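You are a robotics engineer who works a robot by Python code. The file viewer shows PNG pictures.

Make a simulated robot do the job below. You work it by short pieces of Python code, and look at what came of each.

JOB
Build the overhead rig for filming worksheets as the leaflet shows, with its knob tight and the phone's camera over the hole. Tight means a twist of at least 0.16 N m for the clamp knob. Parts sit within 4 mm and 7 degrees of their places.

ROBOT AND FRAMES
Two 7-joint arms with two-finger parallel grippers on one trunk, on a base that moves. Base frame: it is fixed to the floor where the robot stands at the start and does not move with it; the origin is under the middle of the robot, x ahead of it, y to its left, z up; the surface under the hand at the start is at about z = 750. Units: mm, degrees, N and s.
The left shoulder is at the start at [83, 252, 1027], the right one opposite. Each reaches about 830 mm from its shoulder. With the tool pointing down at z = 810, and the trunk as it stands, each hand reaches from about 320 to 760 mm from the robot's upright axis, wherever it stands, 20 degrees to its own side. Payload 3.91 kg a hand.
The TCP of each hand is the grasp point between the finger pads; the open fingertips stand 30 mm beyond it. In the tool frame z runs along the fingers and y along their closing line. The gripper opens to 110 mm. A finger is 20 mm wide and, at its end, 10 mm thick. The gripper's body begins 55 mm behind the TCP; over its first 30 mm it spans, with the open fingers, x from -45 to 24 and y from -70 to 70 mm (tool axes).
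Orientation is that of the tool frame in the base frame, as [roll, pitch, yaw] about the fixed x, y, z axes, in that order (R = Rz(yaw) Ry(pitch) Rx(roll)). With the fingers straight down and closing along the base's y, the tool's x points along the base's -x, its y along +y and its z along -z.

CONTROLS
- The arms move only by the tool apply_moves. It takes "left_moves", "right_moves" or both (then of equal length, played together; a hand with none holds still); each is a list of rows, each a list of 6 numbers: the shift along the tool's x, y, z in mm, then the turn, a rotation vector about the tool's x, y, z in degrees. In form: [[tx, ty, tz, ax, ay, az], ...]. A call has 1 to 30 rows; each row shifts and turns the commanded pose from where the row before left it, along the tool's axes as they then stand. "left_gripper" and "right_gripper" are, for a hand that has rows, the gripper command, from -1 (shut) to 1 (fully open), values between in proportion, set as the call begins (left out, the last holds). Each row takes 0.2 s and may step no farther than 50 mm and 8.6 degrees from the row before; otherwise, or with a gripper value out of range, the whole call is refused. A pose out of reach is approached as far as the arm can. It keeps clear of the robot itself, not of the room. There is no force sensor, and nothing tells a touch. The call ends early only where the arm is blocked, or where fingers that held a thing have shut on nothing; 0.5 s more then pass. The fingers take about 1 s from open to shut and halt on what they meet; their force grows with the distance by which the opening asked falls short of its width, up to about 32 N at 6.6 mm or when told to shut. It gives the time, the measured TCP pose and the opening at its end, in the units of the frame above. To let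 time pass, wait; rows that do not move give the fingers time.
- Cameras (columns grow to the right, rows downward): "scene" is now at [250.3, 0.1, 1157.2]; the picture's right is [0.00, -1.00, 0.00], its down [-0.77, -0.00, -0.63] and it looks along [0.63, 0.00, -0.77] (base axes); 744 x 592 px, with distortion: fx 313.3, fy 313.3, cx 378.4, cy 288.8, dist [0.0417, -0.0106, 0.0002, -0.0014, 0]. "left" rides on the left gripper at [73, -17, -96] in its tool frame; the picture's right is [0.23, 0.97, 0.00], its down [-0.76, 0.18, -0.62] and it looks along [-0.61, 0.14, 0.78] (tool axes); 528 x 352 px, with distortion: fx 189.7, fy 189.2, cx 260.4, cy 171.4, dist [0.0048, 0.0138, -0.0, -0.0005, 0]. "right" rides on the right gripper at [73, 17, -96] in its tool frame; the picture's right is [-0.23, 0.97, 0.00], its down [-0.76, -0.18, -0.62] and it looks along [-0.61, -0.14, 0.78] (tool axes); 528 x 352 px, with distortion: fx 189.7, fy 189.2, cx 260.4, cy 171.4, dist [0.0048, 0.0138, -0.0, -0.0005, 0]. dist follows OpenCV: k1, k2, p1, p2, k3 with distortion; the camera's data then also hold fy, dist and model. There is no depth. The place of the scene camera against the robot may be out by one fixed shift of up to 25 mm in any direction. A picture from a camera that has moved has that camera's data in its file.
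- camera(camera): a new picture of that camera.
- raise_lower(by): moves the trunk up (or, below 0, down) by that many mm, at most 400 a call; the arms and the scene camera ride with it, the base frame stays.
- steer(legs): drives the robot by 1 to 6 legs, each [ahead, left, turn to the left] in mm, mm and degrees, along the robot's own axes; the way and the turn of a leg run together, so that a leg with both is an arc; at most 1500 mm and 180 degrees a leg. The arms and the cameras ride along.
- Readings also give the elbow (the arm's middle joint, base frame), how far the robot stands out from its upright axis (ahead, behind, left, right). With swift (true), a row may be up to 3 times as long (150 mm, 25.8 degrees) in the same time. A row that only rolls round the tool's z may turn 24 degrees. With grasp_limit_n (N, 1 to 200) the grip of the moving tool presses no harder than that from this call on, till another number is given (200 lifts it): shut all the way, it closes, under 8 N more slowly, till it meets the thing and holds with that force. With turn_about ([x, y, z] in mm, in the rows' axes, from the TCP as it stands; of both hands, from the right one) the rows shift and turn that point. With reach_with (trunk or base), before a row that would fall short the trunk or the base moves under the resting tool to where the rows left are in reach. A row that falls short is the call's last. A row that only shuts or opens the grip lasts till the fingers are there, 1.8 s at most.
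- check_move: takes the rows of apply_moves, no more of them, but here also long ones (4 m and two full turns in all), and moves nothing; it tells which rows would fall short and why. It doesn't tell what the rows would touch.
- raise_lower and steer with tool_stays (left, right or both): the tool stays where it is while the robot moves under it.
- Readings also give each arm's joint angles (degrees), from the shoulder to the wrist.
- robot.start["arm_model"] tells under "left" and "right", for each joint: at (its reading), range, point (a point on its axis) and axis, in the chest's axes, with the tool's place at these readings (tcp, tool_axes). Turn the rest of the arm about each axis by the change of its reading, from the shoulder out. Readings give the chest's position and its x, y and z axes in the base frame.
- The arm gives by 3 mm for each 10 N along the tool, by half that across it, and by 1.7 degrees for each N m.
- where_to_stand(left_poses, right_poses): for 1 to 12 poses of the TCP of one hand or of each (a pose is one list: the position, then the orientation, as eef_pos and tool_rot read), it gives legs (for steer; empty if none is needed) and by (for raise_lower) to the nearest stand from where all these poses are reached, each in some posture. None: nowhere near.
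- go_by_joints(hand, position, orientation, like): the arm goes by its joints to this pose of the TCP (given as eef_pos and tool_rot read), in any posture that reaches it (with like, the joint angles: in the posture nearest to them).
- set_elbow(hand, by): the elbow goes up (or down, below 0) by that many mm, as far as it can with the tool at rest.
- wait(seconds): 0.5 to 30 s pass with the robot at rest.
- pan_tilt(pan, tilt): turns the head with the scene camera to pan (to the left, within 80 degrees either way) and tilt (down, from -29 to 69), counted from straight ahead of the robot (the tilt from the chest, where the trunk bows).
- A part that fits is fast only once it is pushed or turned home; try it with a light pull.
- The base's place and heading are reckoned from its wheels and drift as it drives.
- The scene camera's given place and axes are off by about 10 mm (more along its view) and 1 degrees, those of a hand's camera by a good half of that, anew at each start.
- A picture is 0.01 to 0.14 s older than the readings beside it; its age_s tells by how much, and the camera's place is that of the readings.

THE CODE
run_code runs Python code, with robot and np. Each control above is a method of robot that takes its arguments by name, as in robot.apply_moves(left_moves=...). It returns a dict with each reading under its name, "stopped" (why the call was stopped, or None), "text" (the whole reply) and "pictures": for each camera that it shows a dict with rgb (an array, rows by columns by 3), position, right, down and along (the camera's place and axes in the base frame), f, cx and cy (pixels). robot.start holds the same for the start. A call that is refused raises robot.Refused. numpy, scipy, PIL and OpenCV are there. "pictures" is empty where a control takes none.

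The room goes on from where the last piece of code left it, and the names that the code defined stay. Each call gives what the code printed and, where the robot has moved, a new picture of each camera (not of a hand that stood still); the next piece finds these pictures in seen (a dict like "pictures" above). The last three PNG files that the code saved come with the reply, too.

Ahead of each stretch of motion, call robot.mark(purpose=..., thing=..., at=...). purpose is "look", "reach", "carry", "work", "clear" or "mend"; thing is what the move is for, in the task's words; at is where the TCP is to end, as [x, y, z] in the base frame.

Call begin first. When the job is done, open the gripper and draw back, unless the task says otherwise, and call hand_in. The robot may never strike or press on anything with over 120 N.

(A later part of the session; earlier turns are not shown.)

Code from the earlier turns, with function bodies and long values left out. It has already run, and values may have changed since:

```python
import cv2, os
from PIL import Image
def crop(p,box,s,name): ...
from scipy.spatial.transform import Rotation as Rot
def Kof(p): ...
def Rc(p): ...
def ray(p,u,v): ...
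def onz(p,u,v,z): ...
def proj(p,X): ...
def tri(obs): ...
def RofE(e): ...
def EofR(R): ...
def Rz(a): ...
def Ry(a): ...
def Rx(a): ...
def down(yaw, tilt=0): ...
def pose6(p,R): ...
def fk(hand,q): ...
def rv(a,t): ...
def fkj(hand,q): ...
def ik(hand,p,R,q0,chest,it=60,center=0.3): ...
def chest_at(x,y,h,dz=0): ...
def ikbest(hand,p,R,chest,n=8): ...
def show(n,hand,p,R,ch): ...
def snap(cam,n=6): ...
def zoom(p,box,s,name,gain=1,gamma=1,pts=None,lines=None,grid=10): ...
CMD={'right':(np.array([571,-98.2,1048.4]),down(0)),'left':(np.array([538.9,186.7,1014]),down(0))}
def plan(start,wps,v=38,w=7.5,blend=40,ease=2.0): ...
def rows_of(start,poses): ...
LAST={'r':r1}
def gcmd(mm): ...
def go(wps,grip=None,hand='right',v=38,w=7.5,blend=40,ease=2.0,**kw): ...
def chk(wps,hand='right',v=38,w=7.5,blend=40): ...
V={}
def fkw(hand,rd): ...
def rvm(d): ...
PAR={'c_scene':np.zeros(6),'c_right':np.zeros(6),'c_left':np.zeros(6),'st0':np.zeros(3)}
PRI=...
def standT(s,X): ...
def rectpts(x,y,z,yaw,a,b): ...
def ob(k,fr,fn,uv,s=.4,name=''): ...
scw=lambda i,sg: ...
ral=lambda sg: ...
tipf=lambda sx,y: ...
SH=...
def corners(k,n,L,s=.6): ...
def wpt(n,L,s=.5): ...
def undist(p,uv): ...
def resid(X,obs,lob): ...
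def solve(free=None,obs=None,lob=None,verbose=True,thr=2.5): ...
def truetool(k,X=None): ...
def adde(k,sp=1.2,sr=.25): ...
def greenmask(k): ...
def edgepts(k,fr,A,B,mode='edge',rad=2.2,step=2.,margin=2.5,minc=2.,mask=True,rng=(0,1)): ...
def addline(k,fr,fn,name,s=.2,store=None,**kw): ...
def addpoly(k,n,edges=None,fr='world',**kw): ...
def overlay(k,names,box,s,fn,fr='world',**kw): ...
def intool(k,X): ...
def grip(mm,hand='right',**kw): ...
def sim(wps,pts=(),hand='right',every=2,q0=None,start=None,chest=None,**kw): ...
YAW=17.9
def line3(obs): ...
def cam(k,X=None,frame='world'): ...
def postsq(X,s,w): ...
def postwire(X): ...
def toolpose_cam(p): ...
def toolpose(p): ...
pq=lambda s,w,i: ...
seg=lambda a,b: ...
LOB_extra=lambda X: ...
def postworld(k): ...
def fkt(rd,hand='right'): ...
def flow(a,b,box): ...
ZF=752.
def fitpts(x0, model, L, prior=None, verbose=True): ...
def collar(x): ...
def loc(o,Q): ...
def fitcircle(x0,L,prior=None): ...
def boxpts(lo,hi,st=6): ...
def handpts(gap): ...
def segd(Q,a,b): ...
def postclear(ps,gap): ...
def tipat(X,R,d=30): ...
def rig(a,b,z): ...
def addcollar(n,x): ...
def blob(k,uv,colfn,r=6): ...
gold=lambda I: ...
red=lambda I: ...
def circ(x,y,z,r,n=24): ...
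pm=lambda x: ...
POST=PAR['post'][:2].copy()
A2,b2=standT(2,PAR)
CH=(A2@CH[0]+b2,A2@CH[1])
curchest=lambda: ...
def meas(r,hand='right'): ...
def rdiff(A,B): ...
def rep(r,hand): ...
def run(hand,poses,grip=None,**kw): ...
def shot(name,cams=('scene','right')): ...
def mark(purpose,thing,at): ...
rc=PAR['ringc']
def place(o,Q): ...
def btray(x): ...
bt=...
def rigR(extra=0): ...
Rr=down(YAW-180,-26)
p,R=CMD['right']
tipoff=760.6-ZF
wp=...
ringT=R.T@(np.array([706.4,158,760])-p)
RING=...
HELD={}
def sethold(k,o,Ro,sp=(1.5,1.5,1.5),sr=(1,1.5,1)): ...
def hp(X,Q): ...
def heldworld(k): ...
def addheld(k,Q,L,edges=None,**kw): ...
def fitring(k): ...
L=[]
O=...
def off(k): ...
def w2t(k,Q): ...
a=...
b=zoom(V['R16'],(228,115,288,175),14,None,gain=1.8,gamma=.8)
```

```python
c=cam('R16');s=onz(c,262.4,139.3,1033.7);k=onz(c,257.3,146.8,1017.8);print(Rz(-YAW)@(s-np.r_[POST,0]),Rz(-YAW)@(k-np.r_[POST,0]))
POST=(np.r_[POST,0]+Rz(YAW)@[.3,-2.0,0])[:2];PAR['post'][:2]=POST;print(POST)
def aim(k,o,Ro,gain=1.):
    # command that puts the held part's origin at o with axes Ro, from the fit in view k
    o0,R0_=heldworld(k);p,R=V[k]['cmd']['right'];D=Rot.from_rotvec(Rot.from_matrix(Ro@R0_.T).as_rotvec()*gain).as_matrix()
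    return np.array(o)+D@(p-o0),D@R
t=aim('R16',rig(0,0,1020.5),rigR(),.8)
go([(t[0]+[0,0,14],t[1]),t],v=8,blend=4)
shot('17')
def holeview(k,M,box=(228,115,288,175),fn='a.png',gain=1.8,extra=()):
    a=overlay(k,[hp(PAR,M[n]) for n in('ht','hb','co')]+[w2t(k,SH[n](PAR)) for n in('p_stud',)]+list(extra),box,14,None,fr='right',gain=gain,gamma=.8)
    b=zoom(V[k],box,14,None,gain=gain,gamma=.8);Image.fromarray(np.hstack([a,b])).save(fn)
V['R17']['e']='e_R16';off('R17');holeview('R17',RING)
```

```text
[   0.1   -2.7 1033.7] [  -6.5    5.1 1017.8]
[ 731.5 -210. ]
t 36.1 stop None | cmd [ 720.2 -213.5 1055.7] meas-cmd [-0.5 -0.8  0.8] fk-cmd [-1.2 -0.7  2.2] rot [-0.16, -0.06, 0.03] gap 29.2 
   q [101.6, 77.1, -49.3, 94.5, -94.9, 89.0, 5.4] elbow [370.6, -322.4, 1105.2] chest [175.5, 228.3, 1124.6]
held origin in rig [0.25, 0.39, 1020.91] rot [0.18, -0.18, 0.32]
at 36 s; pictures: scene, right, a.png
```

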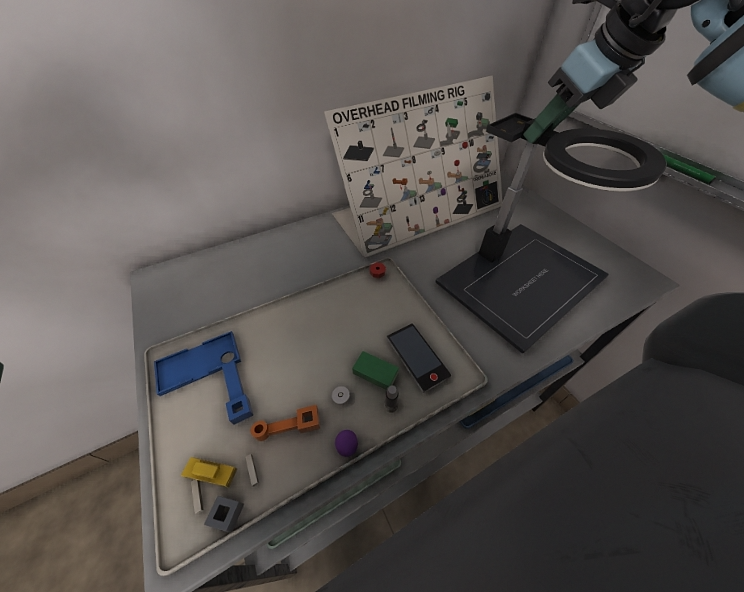

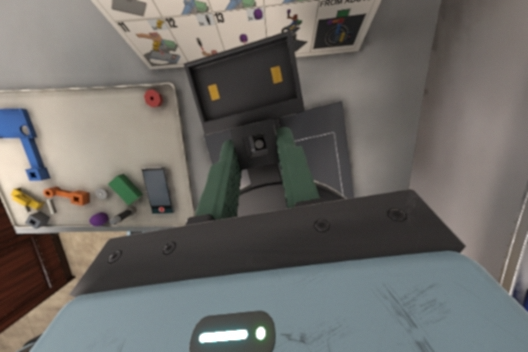

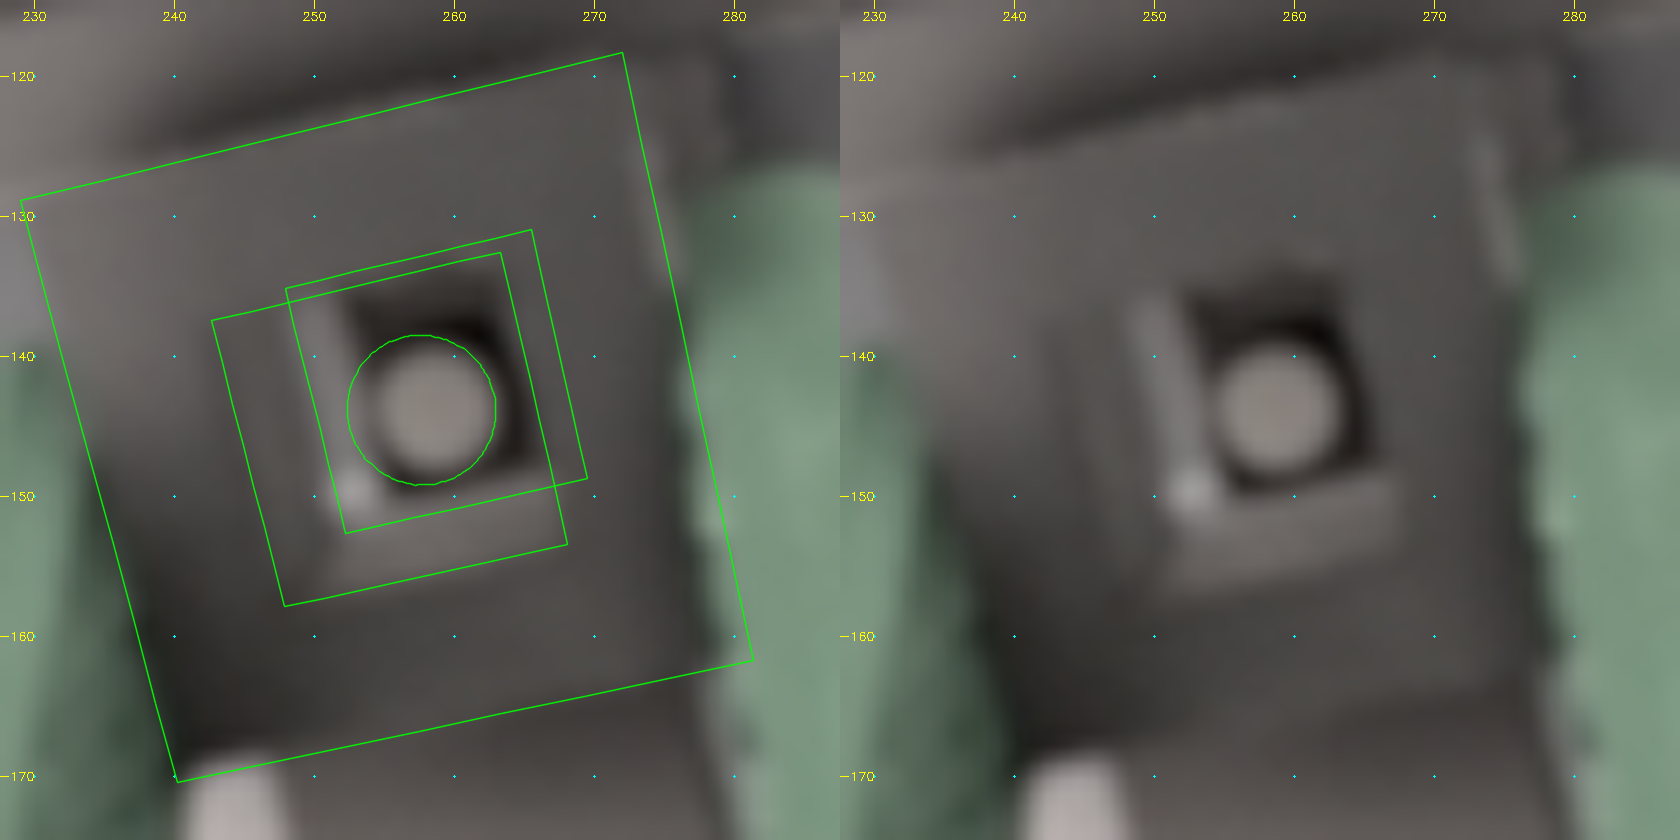

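```python
ZS=1033.7
def studoff(k,uv):
    s=onz(cam(k),*uv,ZS);o,Ro=heldworld(k);d=Rz(-YAW)@(s-o);print('stud rel. to hole (rig axes)',np.round(d,2).tolist(),'stud',s);return d
grey_=lambda I:I.mean(2)
d=studoff('R17',(258.7,143.7))
p,R=CMD['right'];dd=Rz(YAW)@[d[0],d[1],0]
run('right',[(p+dd+[0,0,-z],R) for z in(0.5,1.5,3,5,7)])
shot('18');V['R18']['e']='e_R16';off('R18');holeview('R18',RING);print(flow('R15','R18',(205,80,225,103)),flow('R15','R18',(266,62,288,86)))
```

```text
stud rel. to hole (rig axes) [-0.33, -1.22, 12.79] stud [ 731.7 -210.8 1033.7]
t 37.4 stop None | cmd [ 720.3 -214.8 1048.7] meas-cmd [-0.7 -0.6  0. ] fk-cmd [-1.  -0.2  1.2] rot [-0.16, -0.06, 0.03] gap 29.2 
   q [100.5, 77.6, -49.6, 94.8, -94.8, 87.6, 5.3] elbow [365.4, -322.3, 1100.3] chest [175.5, 228.3, 1124.6]
held origin in rig [0.13, -0.81, 1013.39] rot [0.18, -0.2, 0.37]
(0.17, -0.17, 0.99) (0.0, -0.17, 1.0)
at 37 s; pictures: scene, right, a.png
```

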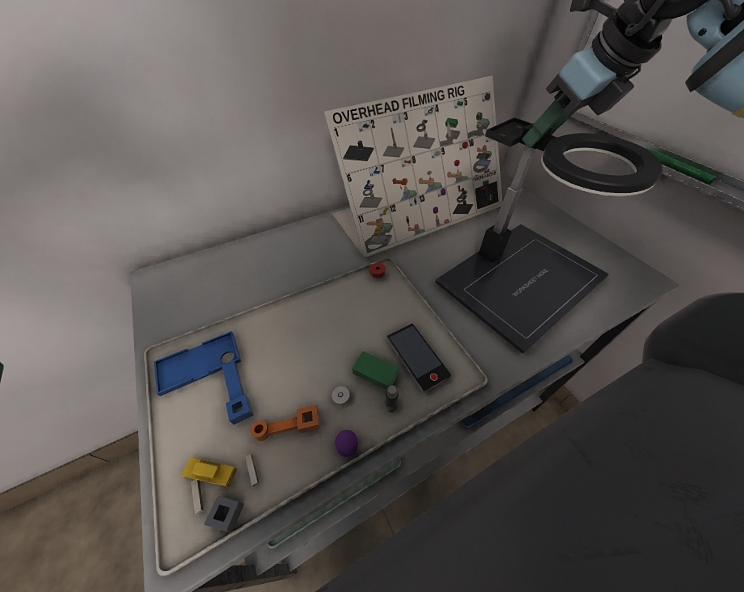

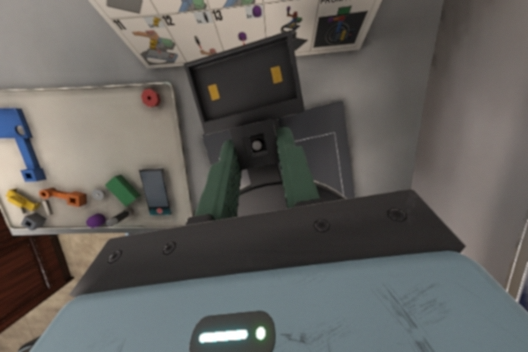

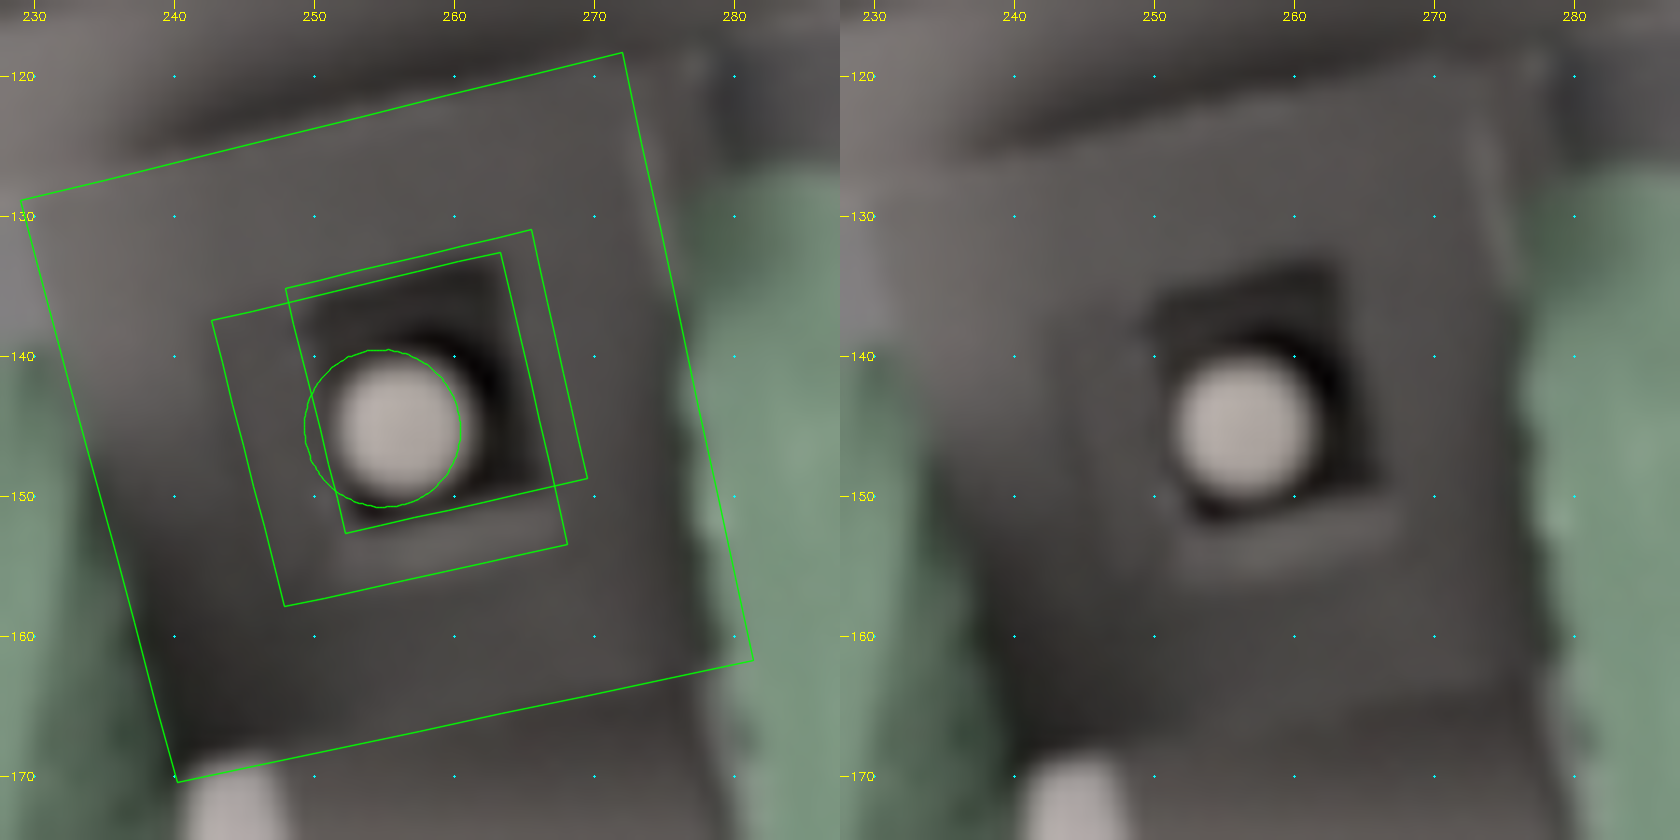

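```python
d=studoff('R18',(256.4,145.1))
POST=np.array([731.8,-211.0]);PAR['post'][:2]=POST
p,R=CMD['right']
go([(p+[0,0,-20],R,8),(p+[0,0.2,-70],R),(p+[0,0.2,-80.5],R,6)],v=16,blend=2)
shot('19');V['R19']['e']='e_R16';off('R19');print(flow('R15','R19',(205,80,225,103)),flow('R15','R19',(266,62,288,86)),flow('S16','S19',(512,325,535,345)))
```

```text
stud rel. to hole (rig axes) [-0.33, -0.31, 20.31] stud [ 731.7 -211.1 1033.7]
t 39.6 stop None | cmd [ 720.3 -214.6  968.2] meas-cmd [-1.1 -0.5  1.3] fk-cmd [-0.4  0.1  2.2] rot [-0.16, -0.06, 0.03] gap 29.2 
   q [90.4, 80.7, -53.1, 97.7, -95.9, 74.2, 5.7] elbow [344.3, -327.9, 1094.4] chest [175.5, 228.3, 1124.6]
held origin in rig [0.65, 0.44, 933.51] rot [0.2, -0.19, 0.43]
(0.17, -0.33, 1.0) (0.0, -0.17, 1.0) (0.0, 0.0, 0.98)
at 40 s; pictures: scene, right
```

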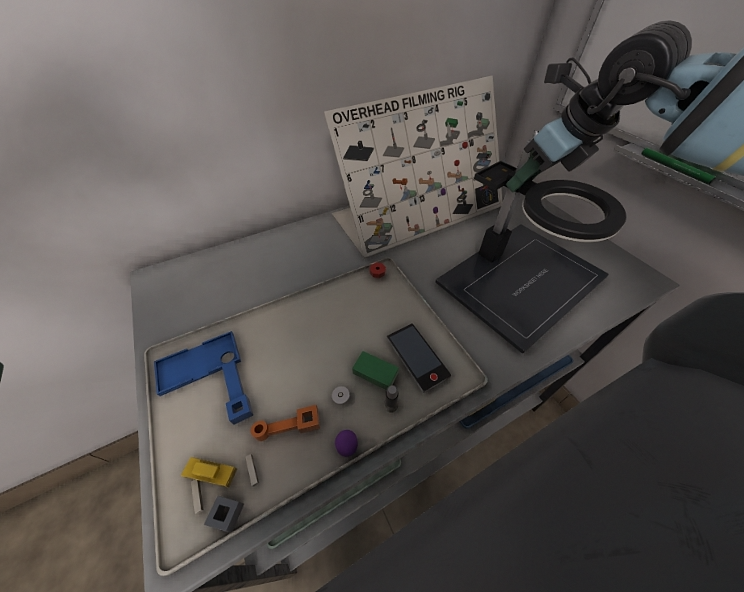

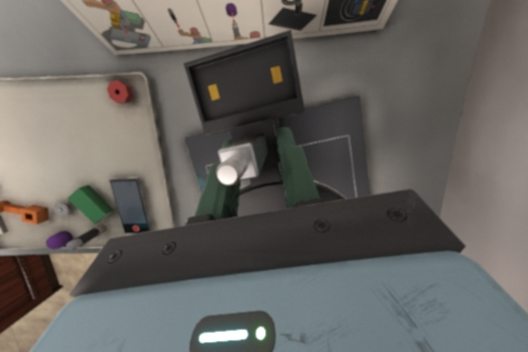

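```python
p,R=CMD['right'];mark('work','ring light',p-[0,0,2])
go([(p+[0,0,-6.5],R)],v=3,ease=1)
shot('20');V['R20']['e']='e_R16';off('R20');print(flow('R15','R20',(205,80,225,103)),flow('R15','R20',(266,62,288,86)),flow('S16','S20',(512,325,535,345)),flow('R19','R20',(214,160,242,188)))
```

```text
t 40.6 stop None | cmd [ 720.3 -214.6  961.7] meas-cmd [-0.5 -0.6  6. ] fk-cmd [-0.6 -1.5  6.2] rot [0.13, -0.39, -0.08] gap 29.2 
   q [89.8, 81.1, -53.1, 97.8, -95.8, 73.2, 5.7] elbow [348.3, -331.3, 1094.1] chest [174.9, 227.9, 1122.9]
held origin in rig [0.45, -0.29, 930.52] rot [0.28, -0.6, 0.32]
(0.17, -0.33, 1.0) (0.0, -0.17, 1.0) (-0.17, 0.0, 0.97) (-3.17, 1.17, 0.98)
at 41 s; pictures: scene
```

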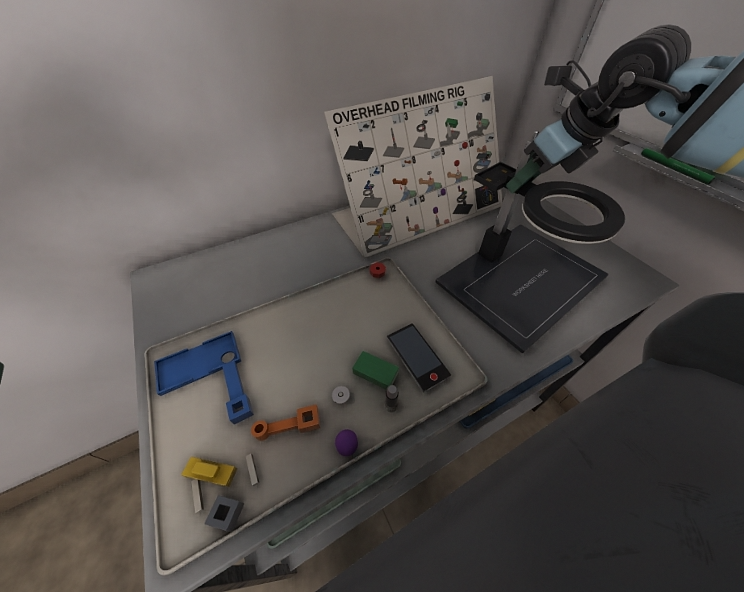

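```python
p,R=CMD['right']
go([(p+[0,0,6.3],R)],v=4,ease=1)
shot('21');V['R21']['e']='e_R16';off('R21');print(flow('R15','R21',(205,80,225,103)),flow('S16','S21',(512,325,535,345)),flow('R19','R21',(214,160,242,188)))
```

```text
t 41.5 stop None | cmd [ 720.3 -214.6  968. ] meas-cmd [-1.2 -2.2  0.8] fk-cmd [-0.5  0.   2.2] rot [-0.08, -0.03, 0.28] gap 29.2 
   q [90.2, 80.7, -52.9, 97.7, -95.9, 74.2, 5.7] elbow [348.7, -329.0, 1091.8] chest [176.0, 227.8, 1123.7]
held origin in rig [0.43, 0.23, 933.12] rot [0.22, -0.18, 0.43]
(0.17, -0.33, 1.0) (0.0, 0.0, 0.98) (-1.0, 1.67, 0.99)
at 42 s; pictures: scene
```

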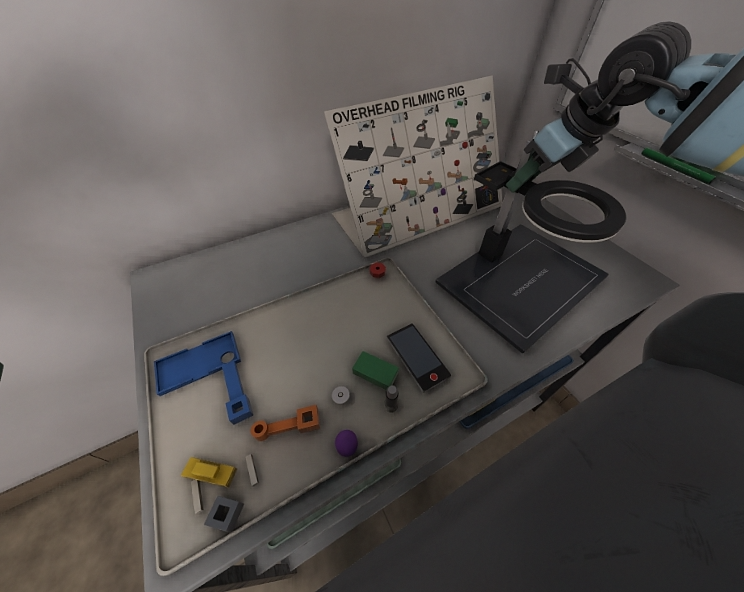

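```python
def ecc(a,b,box):
    x0,y0,x1,y1=box;A=V[a]['f32'].mean(2).astype(np.float32);B=V[b]['f32'].mean(2).astype(np.float32)
    f=flow(a,b,box);W=np.array([[1,0,x0+f[0]],[0,1,y0+f[1]]],np.float32)
    cc,W=cv2.findTransformECC(A[y0:y1,x0:x1].copy(),B,W,cv2.MOTION_TRANSLATION,(3,100,1e-6),None,3);return round(float(W[0,2]-x0),2),round(float(W[1,2]-y0),2),round(cc,3)
for k in('19','20','21'):
    print(k,V['S'+k]['position'],'ring',ecc('S19','S'+k,(540,178,630,226)),'hand',ecc('S19','S'+k,(525,110,585,165)),'plate',ecc('S19','S'+k,(440,245,612,355)),'| R: phone',ecc('R19','R'+k,(105,170,160,235)),'leaf',ecc('R19','R'+k,(320,8,390,40)))
```

```text
19 [ 345.1  201.7 1248.5] ring (0.03, -0.01, 1.0) hand (-0.01, -0.03, 1.0) plate (-0.01, -0.02, 1.0) | R: phone (0.01, -0.01, 1.0) leaf (0.01, -0.01, 1.0)
20 [ 344.2  202.2 1248.8] ring (-1.08, 1.53, 0.991) hand (-0.19, 2.18, 0.993) plate (-0.11, -0.05, 0.999) | R: phone (-0.79, 0.96, 0.988) leaf (0.39, 0.1, 0.999)
21 [ 345.1  201.7 1248.5] ring (-0.1, 0.45, 0.997) hand (-0.22, 0.56, 0.997) plate (0.03, -0.04, 1.0) | R: phone (-0.53, 0.05, 0.998) leaf (0.29, -0.76, 0.999)
at 42 s; pictures: none, as the robot has not moved
```

```python
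p,R=CMD['right']
go([(p+[0,0,-11],R)],v=4,ease=1)
shot('22');V['R22']['e']='e_R16'
k='22';print(k,V['S'+k]['position'],'ring',ecc('S19','S'+k,(540,178,630,226)),'hand',ecc('S19','S'+k,(525,110,585,165)),'plate',ecc('S19','S'+k,(440,245,612,355)),flow('R15','R22',(205,80,225,103)),flow('R19','R22',(214,160,242,188)))
```

```text
t 42.6 stop None | cmd [ 720.3 -214.6  957. ] meas-cmd [-0.4  0.5 10.5] fk-cmd [-0.2 -0.7  8.8] rot [0.17, -0.79, 0.08] gap 29.2 
   q [92.2, 81.5, -56.4, 98.0, -95.5, 71.9, 5.8] elbow [349.3, -332.7, 1096.9] chest [174.4, 228.5, 1123.4]
22 [ 343.2  202.5 1249.9] ring (-2.84, 2.35, 0.983) hand (-1.41, 3.48, 0.99) plate (-0.59, 0.11, 0.998) (0.17, -0.33, 1.0) (-3.17, -2.33, 0.98)
at 43 s; pictures: scene
```

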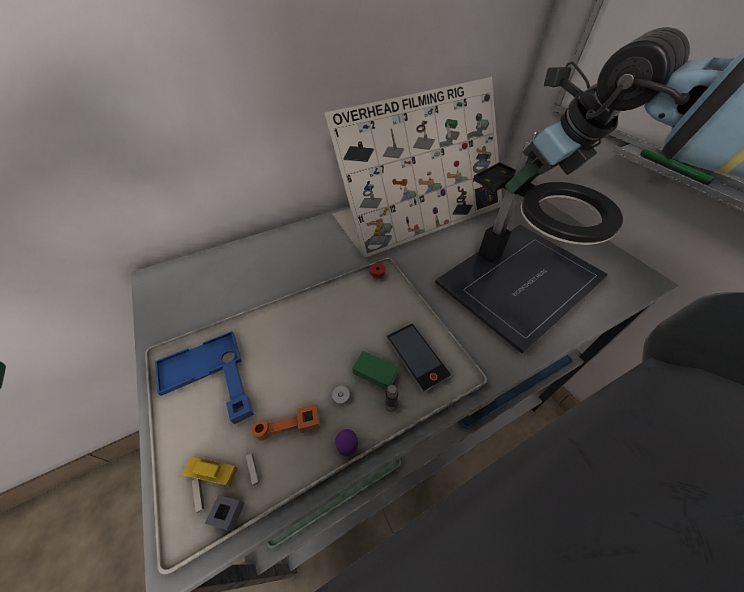

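```python
p,R=CMD['right']
go([(p+[0,0,9.8],R)],v=5,ease=1)
shot('23');V['R23']['e']='e_R16'
k='23';print(k,V['S'+k]['position'],'ring',ecc('S19','S'+k,(540,178,630,226)),'hand',ecc('S19','S'+k,(525,110,585,165)),'plate',ecc('S19','S'+k,(440,245,612,355)),flow('R15','R23',(205,80,225,103)),flow('R19','R23',(214,160,242,188)))
```

```text
t 43.4 stop None | cmd [ 720.3 -214.6  966.8] meas-cmd [-0.1 -1.3  0.9] fk-cmd [-0.5 -0.4  0.2] rot [0.04, -0.1, 0.02] gap 29.2 
   q [92.5, 81.1, -56.2, 97.7, -95.5, 73.1, 5.8] elbow [348.4, -330.4, 1095.7] chest [175.0, 228.3, 1123.2]
23 [ 344.6  201.8 1249.3] ring (-1.26, 1.5, 0.992) hand (-0.94, 2.11, 0.993) plate (-0.21, 0.1, 0.999) (0.17, -0.33, 1.0) (-1.67, 1.5, 0.99)
at 43 s; pictures: scene
```

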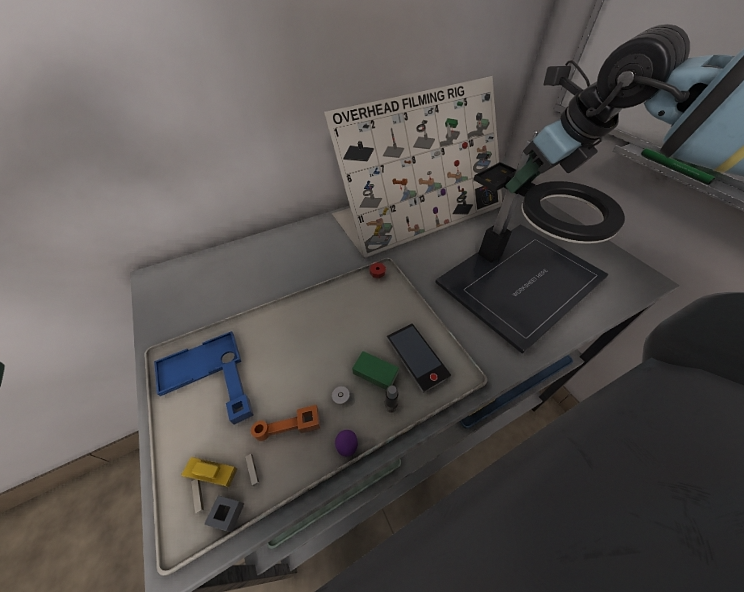

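```python
p,R=CMD['right']
run('right',[(p+[0,0,1.3],R)])
shot('24');V['R24']['e']='e_R16'
k='24';print(k,V['S'+k]['position'],'ring',ecc('S19','S'+k,(540,178,630,226)),'hand',ecc('S19','S'+k,(525,110,585,165)),'plate',ecc('S19','S'+k,(440,245,612,355)),'sock',ecc('S19','S'+k,(476,224,512,262)),'tray',ecc('S19','S'+k,(350,320,455,395)),flow('R15','R24',(205,80,225,103)),flow('R19','R24',(214,160,242,188)))
```

```text
t 44.1 stop None | cmd [ 720.3 -214.6  968.1] meas-cmd [ 0.1 -1.4  0.7] fk-cmd [-0.5 -1.3  0.7] rot [0.01, -0.0, 0.02] gap 29.2 
   q [92.6, 81.1, -56.0, 97.6, -95.5, 73.4, 5.7] elbow [348.4, -330.4, 1095.7] chest [175.0, 228.2, 1123.3]
24 [ 344.6  201.7 1249.4] ring (-0.12, 0.79, 0.997) hand (-0.02, 1.11, 0.996) plate (-0.29, 0.13, 0.999) sock (-0.16, 0.18, 0.998) tray (-0.2, 0.05, 0.999) (0.17, -0.33, 1.0) (-1.0, 0.17, 1.0)
at 44 s; pictures: scene
```

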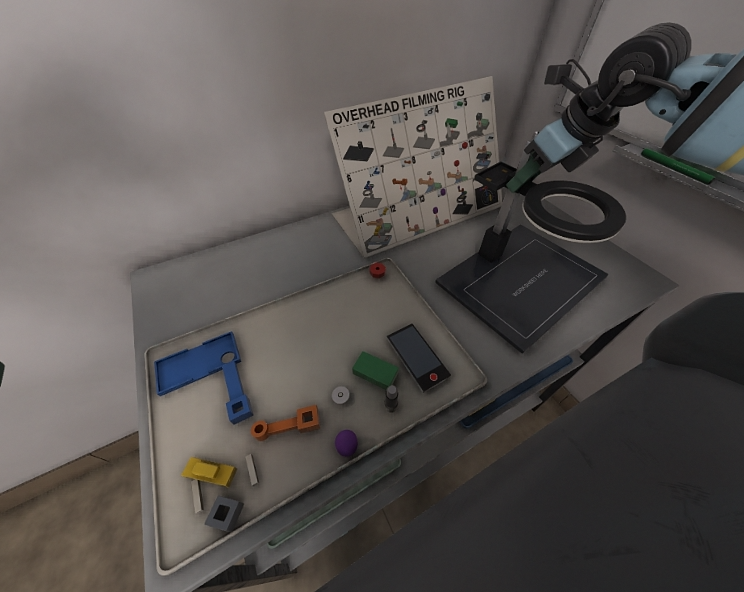

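```python
Rs13=A2@Rot.from_matrix(Rc(V['S13'])).as_matrix();ps13=A2@V['S13']['position']+b2
CH0=CH;CHrel=(Rs13.T@(CH[0]-ps13),Rs13.T@CH[1])
def updchest():
    global CH
    s=robot.camera(camera='scene')['pictures']['scene'];Rs=A2@Rot.from_matrix(Rc(s)).as_matrix();ps=A2@s['position']+b2
    CH=(ps+Rs@CHrel[0],Rs@CHrel[1])
_rep2=rep
def rep(r,hand): updchest();_rep2(r,hand)
rep(LAST['r'],'right');print(CH[0]-CH0[0],rdiff(CH[1],CH0[1]))
a=zoom(V['S10'],(205,385,315,495),8,None,gain=1.6);b=zoom(V['S12'],(400,380,510,490),8,None,gain=1.8);Image.fromarray(np.hstack([a,b])).save('a.png')
a=zoom(V['S5'],(205,355,315,465),8,None,gain=1.6);b=zoom(V['S16'],(310,345,420,455),8,None,gain=1.8);Image.fromarray(np.hstack([a,b])).save('b.png')
zoom(V['R14'],(0,170,140,352),6,'c.png',gain=1.3);
```

```text
t 44.1 stop None | cmd [ 720.3 -214.6  968.1] meas-cmd [ 0.1 -1.4  0.7] fk-cmd [-0.8 -1.4  1.6] rot [0.01, -0.0, 0.02] gap 29.2 
   q [92.6, 81.1, -56.0, 97.6, -95.5, 73.4, 5.7] elbow [348.4, -330.4, 1095.7] chest [175.0, 228.2, 1123.3]
[-0.3 -0.1  0.9] [0.0, 0.0, -0.01]
at 44 s; pictures: a.png, b.png, c.png
```

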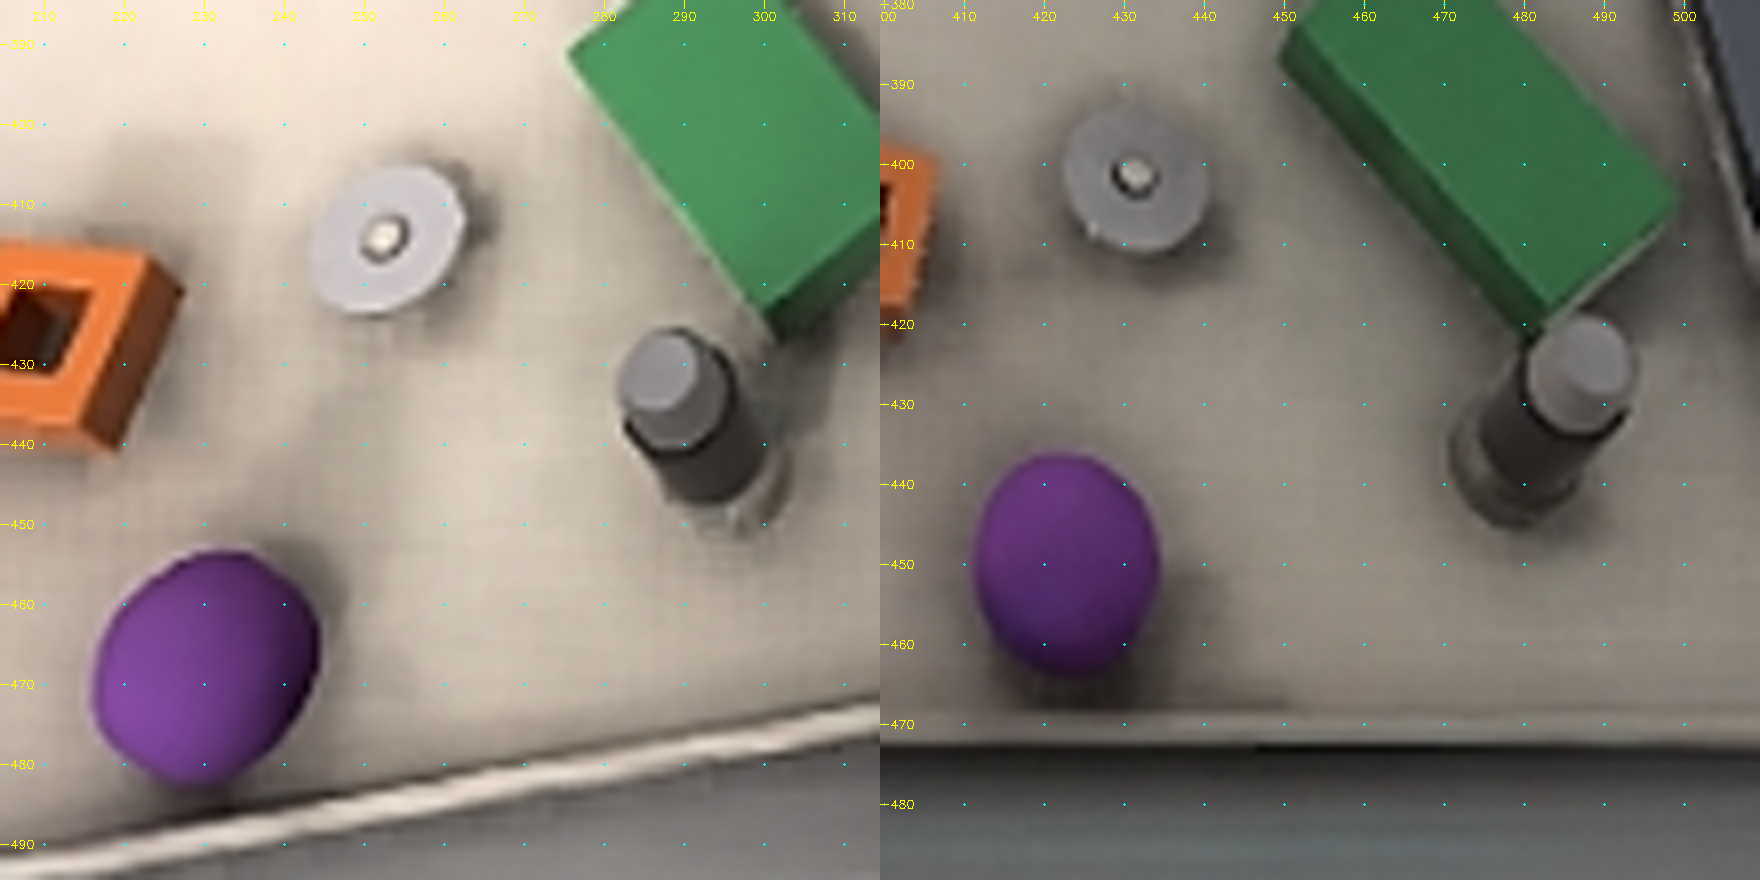

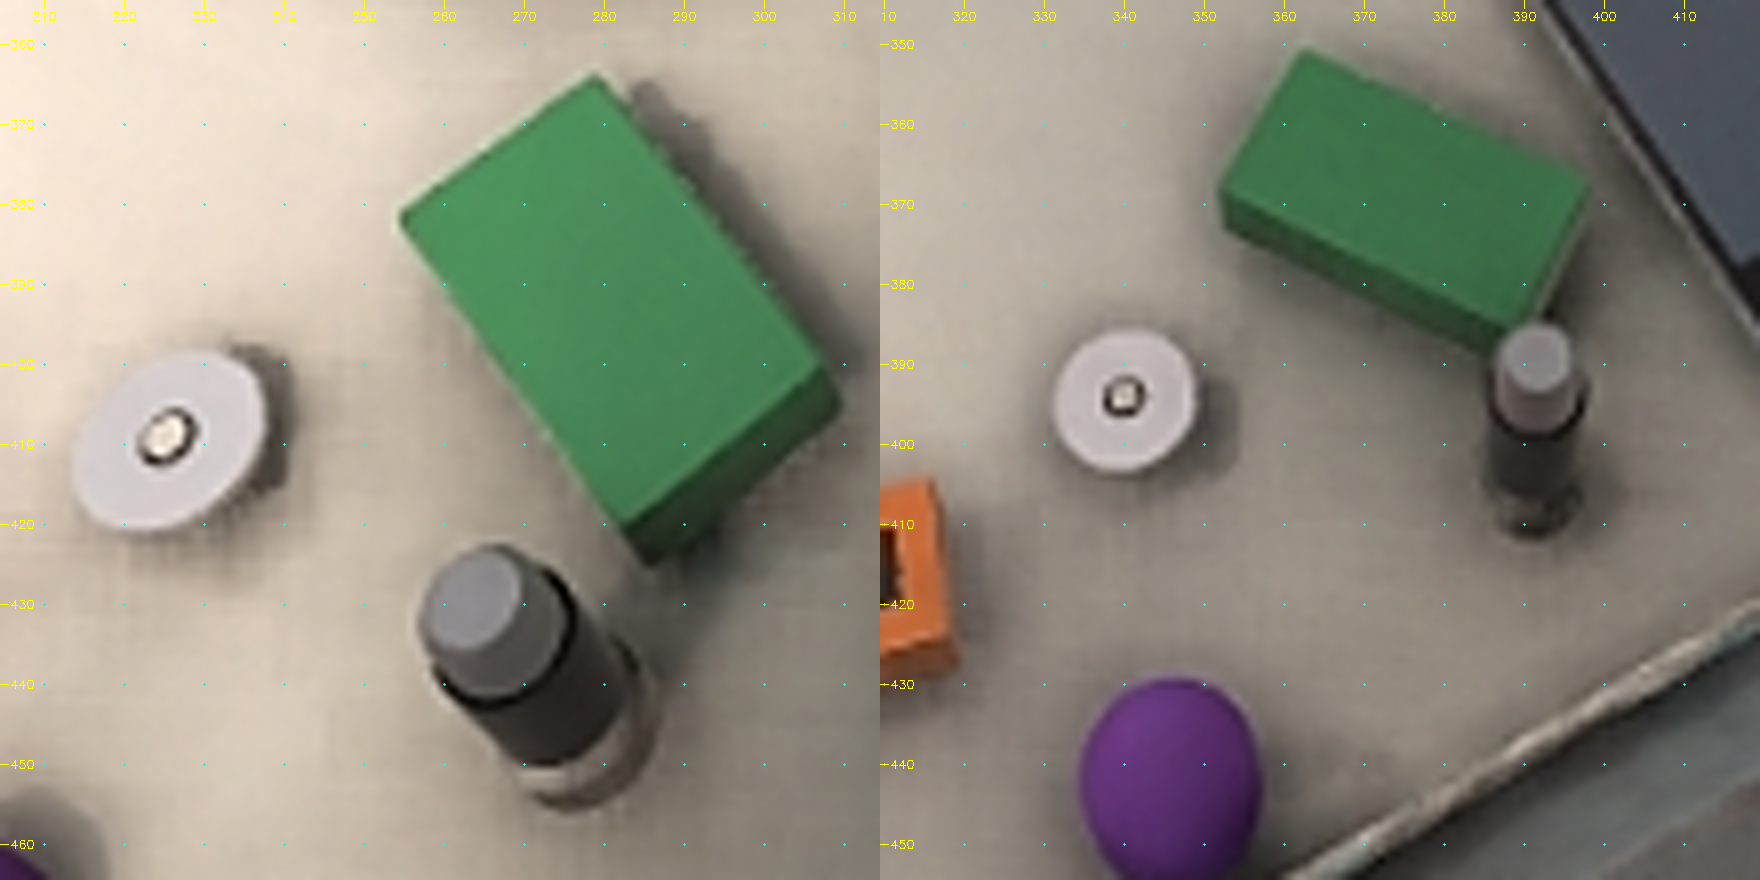

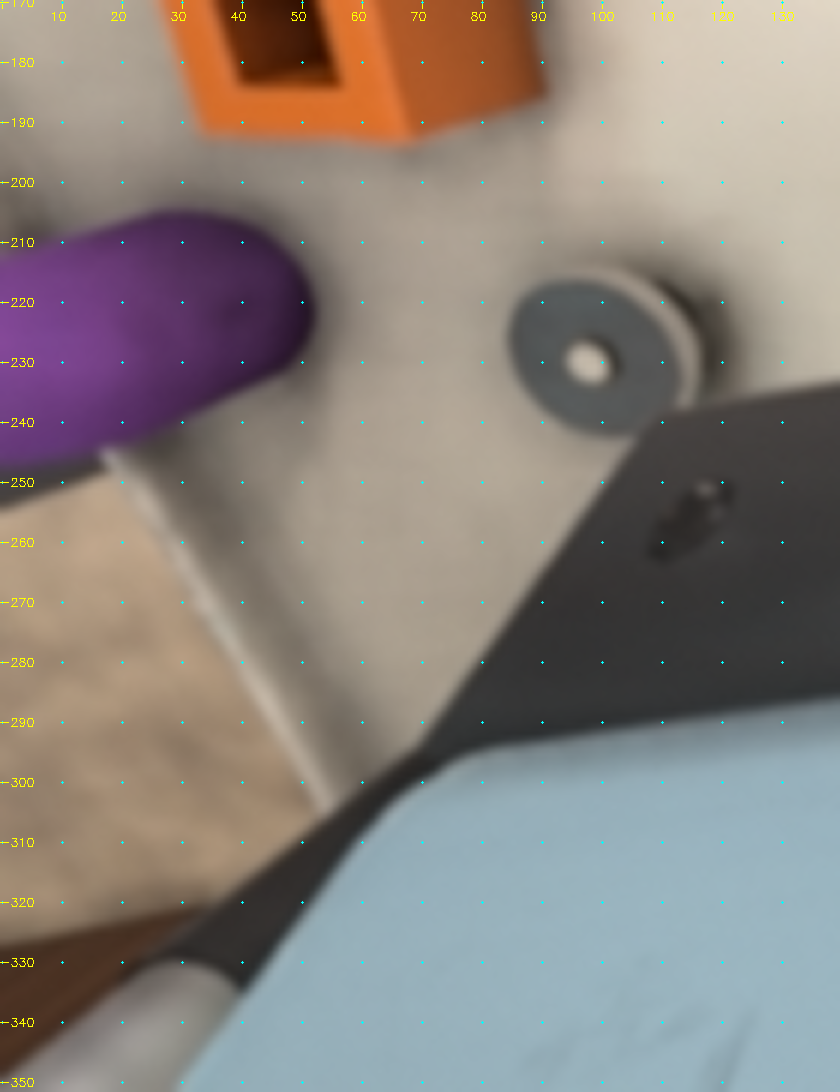

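```python
mic=tri([(cam('S5'),263.6,429.5),(cam('S10'),286.8,430.7),(cam('S12'),488,424.5),(cam('S16'),391.6,389)]);print('mic',mic);mic=mic[0]
pin=tri([(cam('S5'),225.2,409.3),(cam('S10'),252.5,414.2),(cam('S12'),431.4,401.1),(cam('S16'),340,394),(cam('R14'),97.6,230)]);print('pin',pin);pin=pin[0]
ball=tri([(cam('S5'),193.7,475.7),(cam('S10'),230.2,468),(cam('S12'),422.7,450.2),(cam('R12'),158.8,145.8)]);print('ball',ball);ball=ball[0]
def cylpts(x,y,z0,z1,r,st=6): return np.vstack([circ(x,y,z,r,max(8,int(6.3*r/st))) for z in np.linspace(z0,z1,max(2,int((z1-z0)/st)+1))])
ZR=930.8
def rigpts(Q): return np.array(Q)@Rz(YAW).T+np.r_[POST,0]
OB={'post':rigpts(np.vstack([boxpts([-7,-7,930],[7,7,1018],4),cylpts(0,0,1018,1034,4,3),boxpts([-10,-10,830],[10,10,930])])),
 'ring':rigpts(np.vstack([cylpts(-105,0,ZR,ZR+19,73),cylpts(-105,0,ZR,ZR+19,51),boxpts([-33,-11,ZR],[-15,11,ZR+12],4),boxpts([-15,-15,ZR],[15,15,ZR+24],3),boxpts([15,-38,ZR],[67,38,ZR+10],3)])),
 'mic':cylpts(mic[0],mic[1],752,mic[2],9,3),'ball':cylpts(ball[0],ball[1],752,ball[2]+20,17,4)}
from scipy.spatial import cKDTree
def elbows(p,R,sw):
    S=CH[0]+CH[1]@[20,-252,0];W=p-190*R[:,2];d=np.linalg.norm(W-S);u=(W-S)/d;a=(334.3**2-308.6**2+d*d)/(2*d);r=np.sqrt(max(334.3**2-a*a,0))
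    h=np.cross(u,[0,0,1.]);h/=np.linalg.norm(h);v=np.cross(h,u);return S,S+a*u+r*(np.cos(np.radians(sw))*h+np.sin(np.radians(sw))*v),W,(S+a*u,h,v)
def swivel():
    _,_,_,(c,h,v)=elbows(*CMD['right'],0);e=A2@LAST['r']['right_elbow']+b2-c;return np.degrees(np.arctan2(e@v,e@h))
def clear(wps,gap,sws=None,held=None,start=None,**kw):
    ps=plan(start or CMD['right'],[w[:2] for w in wps],v=12,w=3,blend=kw.get('blend',40));H=handpts(gap)
    if held is not None: H['held']=held
    out={}
    for on,Q in OB.items():
        T=cKDTree(Q)
        for n,G in H.items():
            d=min(T.query(p+G@R.T,distance_upper_bound=40)[0].min() for p,R in ps)
            if d<40: out[n+'/'+on]=round(d)
    print('hand',out);sw0=swivel();al=np.vstack(list(OB.values()))
    for sw in (sws or (sw0-15,sw0,sw0+15)):
        d=[]
        for p,R in ps:
            S,E,W,_=elbows(p,R,sw);u=(W-E)/np.linalg.norm(W-E);d.append(min(segd(al,E,W-60*u)-68,segd(al,S,E)-70,segd(al,W,W+u)-70))
        print('  swivel %.0f arm clearance %.0f at %d/%d'%(sw,min(d),np.argmin(d),len(d)))
B=PAR['bat'];Rb=down(B[3]+90,11)
p,R=CMD['right'];p0=p-[0,0,2.6]
wpA=[(p0-80*R[:,2],R),tipat([625,-20,985],down(-190,-8)),tipat([B[0]+3,B[1]+3,850],Rb),tipat([B[0],B[1],783],Rb)+(25,)]
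q=sim(wpA,start=(p0,R));clear(wpA,82,start=(p0,R));clear([tipat([B[0],B[1],761],Rb)],82,start=wpA[-1][:2]);chk(wpA)
Rb2=down(YAW+180,11);st=tipat([B[0],B[1],761],Rb)
wpB=[tipat([B[0],B[1],840],Rb),tipat(rig(50,110,1010),down(YAW+170,11)),tipat(rig(47,0,985),Rb2),tipat(rig(44.7,0,ZR+14),Rb2)]
sim(wpB,start=st,q0=q);clear(wpB,69,start=st)
```

```text
mic (array([498.6, 127.7, 814.1]), [array([ 0., -0.]), array([0. , 0.3]), array([ 0.2, -0.5]), array([-0.1,  0.3])])
pin (array([539.1, 198.3, 764.2]), [array([ 0.1, -0.2]), array([-0. , -0.2]), array([0. , 0.2]), array([0. , 0.1]), array([0., 0.])])
ball (array([467.1, 209.6, 764.9]), [array([-0.3,  0.2]), array([-0.1,  0. ]), array([-0., -0.]), array([0.2, 0.2])])
0 e0 [ 93.  82. -56.  98. -95.  74.   6.] el [ 348. -333. 1099.] wr [ 639. -240. 1146.]
2 e0 [ 98.  84. -53. 103. -92.  83.  10.] el [ 335. -338. 1113.] wr [ 612. -235. 1202.]
4 e0 [102.  78. -55. 112. -95.  93.  33.] el [ 366. -326. 1106.] wr [ 602. -155. 1209.]
6 e0 [109.  70. -61. 118. -95. 101.  56.] el [ 412. -301. 1105.] wr [ 597.  -75. 1206.]
8 e0 [115.  61. -71. 120. -90. 103.  80.] el [ 455. -268. 1112.] wr [ 595.   -5. 1190.]
10 e0 [115.  55. -80. 120. -88.  96. 100.] el [ 480. -242. 1107.] wr [ 595.   41. 1145.]
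12 e0 [112.  48. -86. 119. -88.  87. 118.] el [ 502. -214. 1090.] wr [ 593.   81. 1096.]
14 e0 [108.  45. -89. 117. -91.  81. 127.] el [ 511. -196. 1067.] wr [ 589.  102. 1048.]
16 e0 [104.  44. -92. 116. -96.  77. 126.] el [ 507. -194. 1047.] wr [ 587.  101. 1005.]
17 e0 [103.  44. -92. 115. -97.  77. 126.] el [ 507. -194. 1043.] wr [587. 101. 999.]
hand {'fing/post': 22, 'body/post': 11, 'fing/ring': 8, 'fing/mic': 19}
  swivel -24 arm clearance 17 at 41/48
  swivel -9 arm clearance 25 at 47/48
  swivel 6 arm clearance 68 at 47/48
hand {'fing/mic': 19}
  swivel -24 arm clearance 27 at 0/4
  swivel -9 arm clearance 21 at 3/4
  swivel 6 arm clearance 57 at 3/4
18 rows: every row is in reach
0 e0 [101.  44. -92. 114. -98.  76. 126.] el [ 506. -193. 1036.] wr [587. 101. 986.]
2 e0 [108.  46. -89. 117. -91.  81. 125.] el [ 508. -200. 1067.] wr [ 592.   96. 1049.]
4 e0 [114.  50. -87. 111. -83.  87. 105.] el [ 499. -219. 1095.] wr [ 633.   59. 1093.]
6 e0 [119.  52. -88. 102. -78.  94.  82.] el [ 492. -228. 1118.] wr [ 678.   18. 1130.]
8 e0 [125.  51. -90.  90. -77. 100.  60.] el [ 492. -227. 1140.] wr [ 722.  -22. 1167.]
10 e0 [131.  48. -94.  76. -77. 106.  36.] el [ 498. -214. 1164.] wr [ 764.  -62. 1205.]
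12 e0 [134.  46. -99.  60. -80. 108.  12.] el [ 503. -203. 1176.] wr [ 797. -116. 1218.]
14 e0 [ 132.   45. -102.   47.  -83.  105.   -8.] el [ 508. -199. 1167.] wr [ 815. -178. 1195.]
16 e0 [ 128.   47. -102.   49.  -84.  102.   -9.] el [ 506. -205. 1152.] wr [ 814. -184. 1161.]
hand {'fing/post': 28, 'body/post': 13, 'fing/ring': 2, 'fing/mic': 19}
  swivel -24 arm clearance 18 at 7/48
  swivel -9 arm clearance 22 at 0/48
  swivel 6 arm clearance 57 at 47/48
at 44 s; pictures: scene
```

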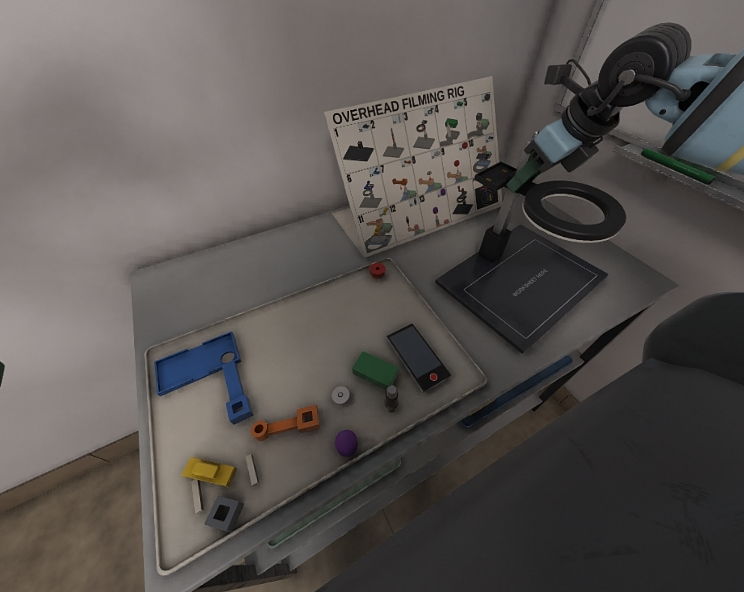

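```python
run('right',[(p-[0,0,2],R),(p-[0,0,3.4],R)])
mark('clear','ring light',p0-80*R[:,2])
p1=CMD['right'][0]
run('right',[(p1,R)]*2+plan((p1,R),[(p0-80*R[:,2],R)],v=32),grip=82)
shot('25')
r=robot.set_elbow(hand='right',by=110);LAST['r']=r;rep(r,'right');print('swivel',swivel())
M=[rigpts(RING[n]+[0,0,ZR]) for n in('o','i','co')]
overlay('R25',M+['p_stud'],(160,20,360,200),6,'a.png',gain=1.6,gamma=.8);
```

```text
t 44.7 stop None | cmd [ 720.3 -214.6  964.7] meas-cmd [-1.3  0.4  2.9] fk-cmd [-1.2 -0.5  3.1] rot [-0.02, -0.22, 0.18] gap 29.2 
   q [92.3, 81.2, -56.1, 97.8, -95.5, 72.9, 5.8] elbow [345.2, -331.2, 1092.9] chest [174.8, 228.4, 1123.3]
t 46.9 stop None | cmd [ 687.7 -224.8 1037.8] meas-cmd [-1.3 -0.3 -0.2] fk-cmd [-1.7 -0.4  2. ] rot [-0.02, 0.09, 0.02] gap 81.9 
   q [97.2, 85.2, -50.3, 101.3, -90.9, 83.2, 5.9] elbow [327.2, -335.2, 1113.8] chest [175.0, 228.3, 1123.3]
t 49.1 stop None | cmd [ 687.7 -224.8 1037.8] meas-cmd [-1.  -0.4 -0.6] fk-cmd [-1.4 -0.   1.1] rot [-0.02, 0.09, 0.02] gap 81.9 
   q [97.2, 85.1, -50.4, 101.3, -91.0, 83.2, 5.9] elbow [327.2, -335.2, 1113.8] chest [175.0, 228.3, 1123.3]
swivel -13.665616896652566
at 49 s; pictures: scene, right, a.png
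```

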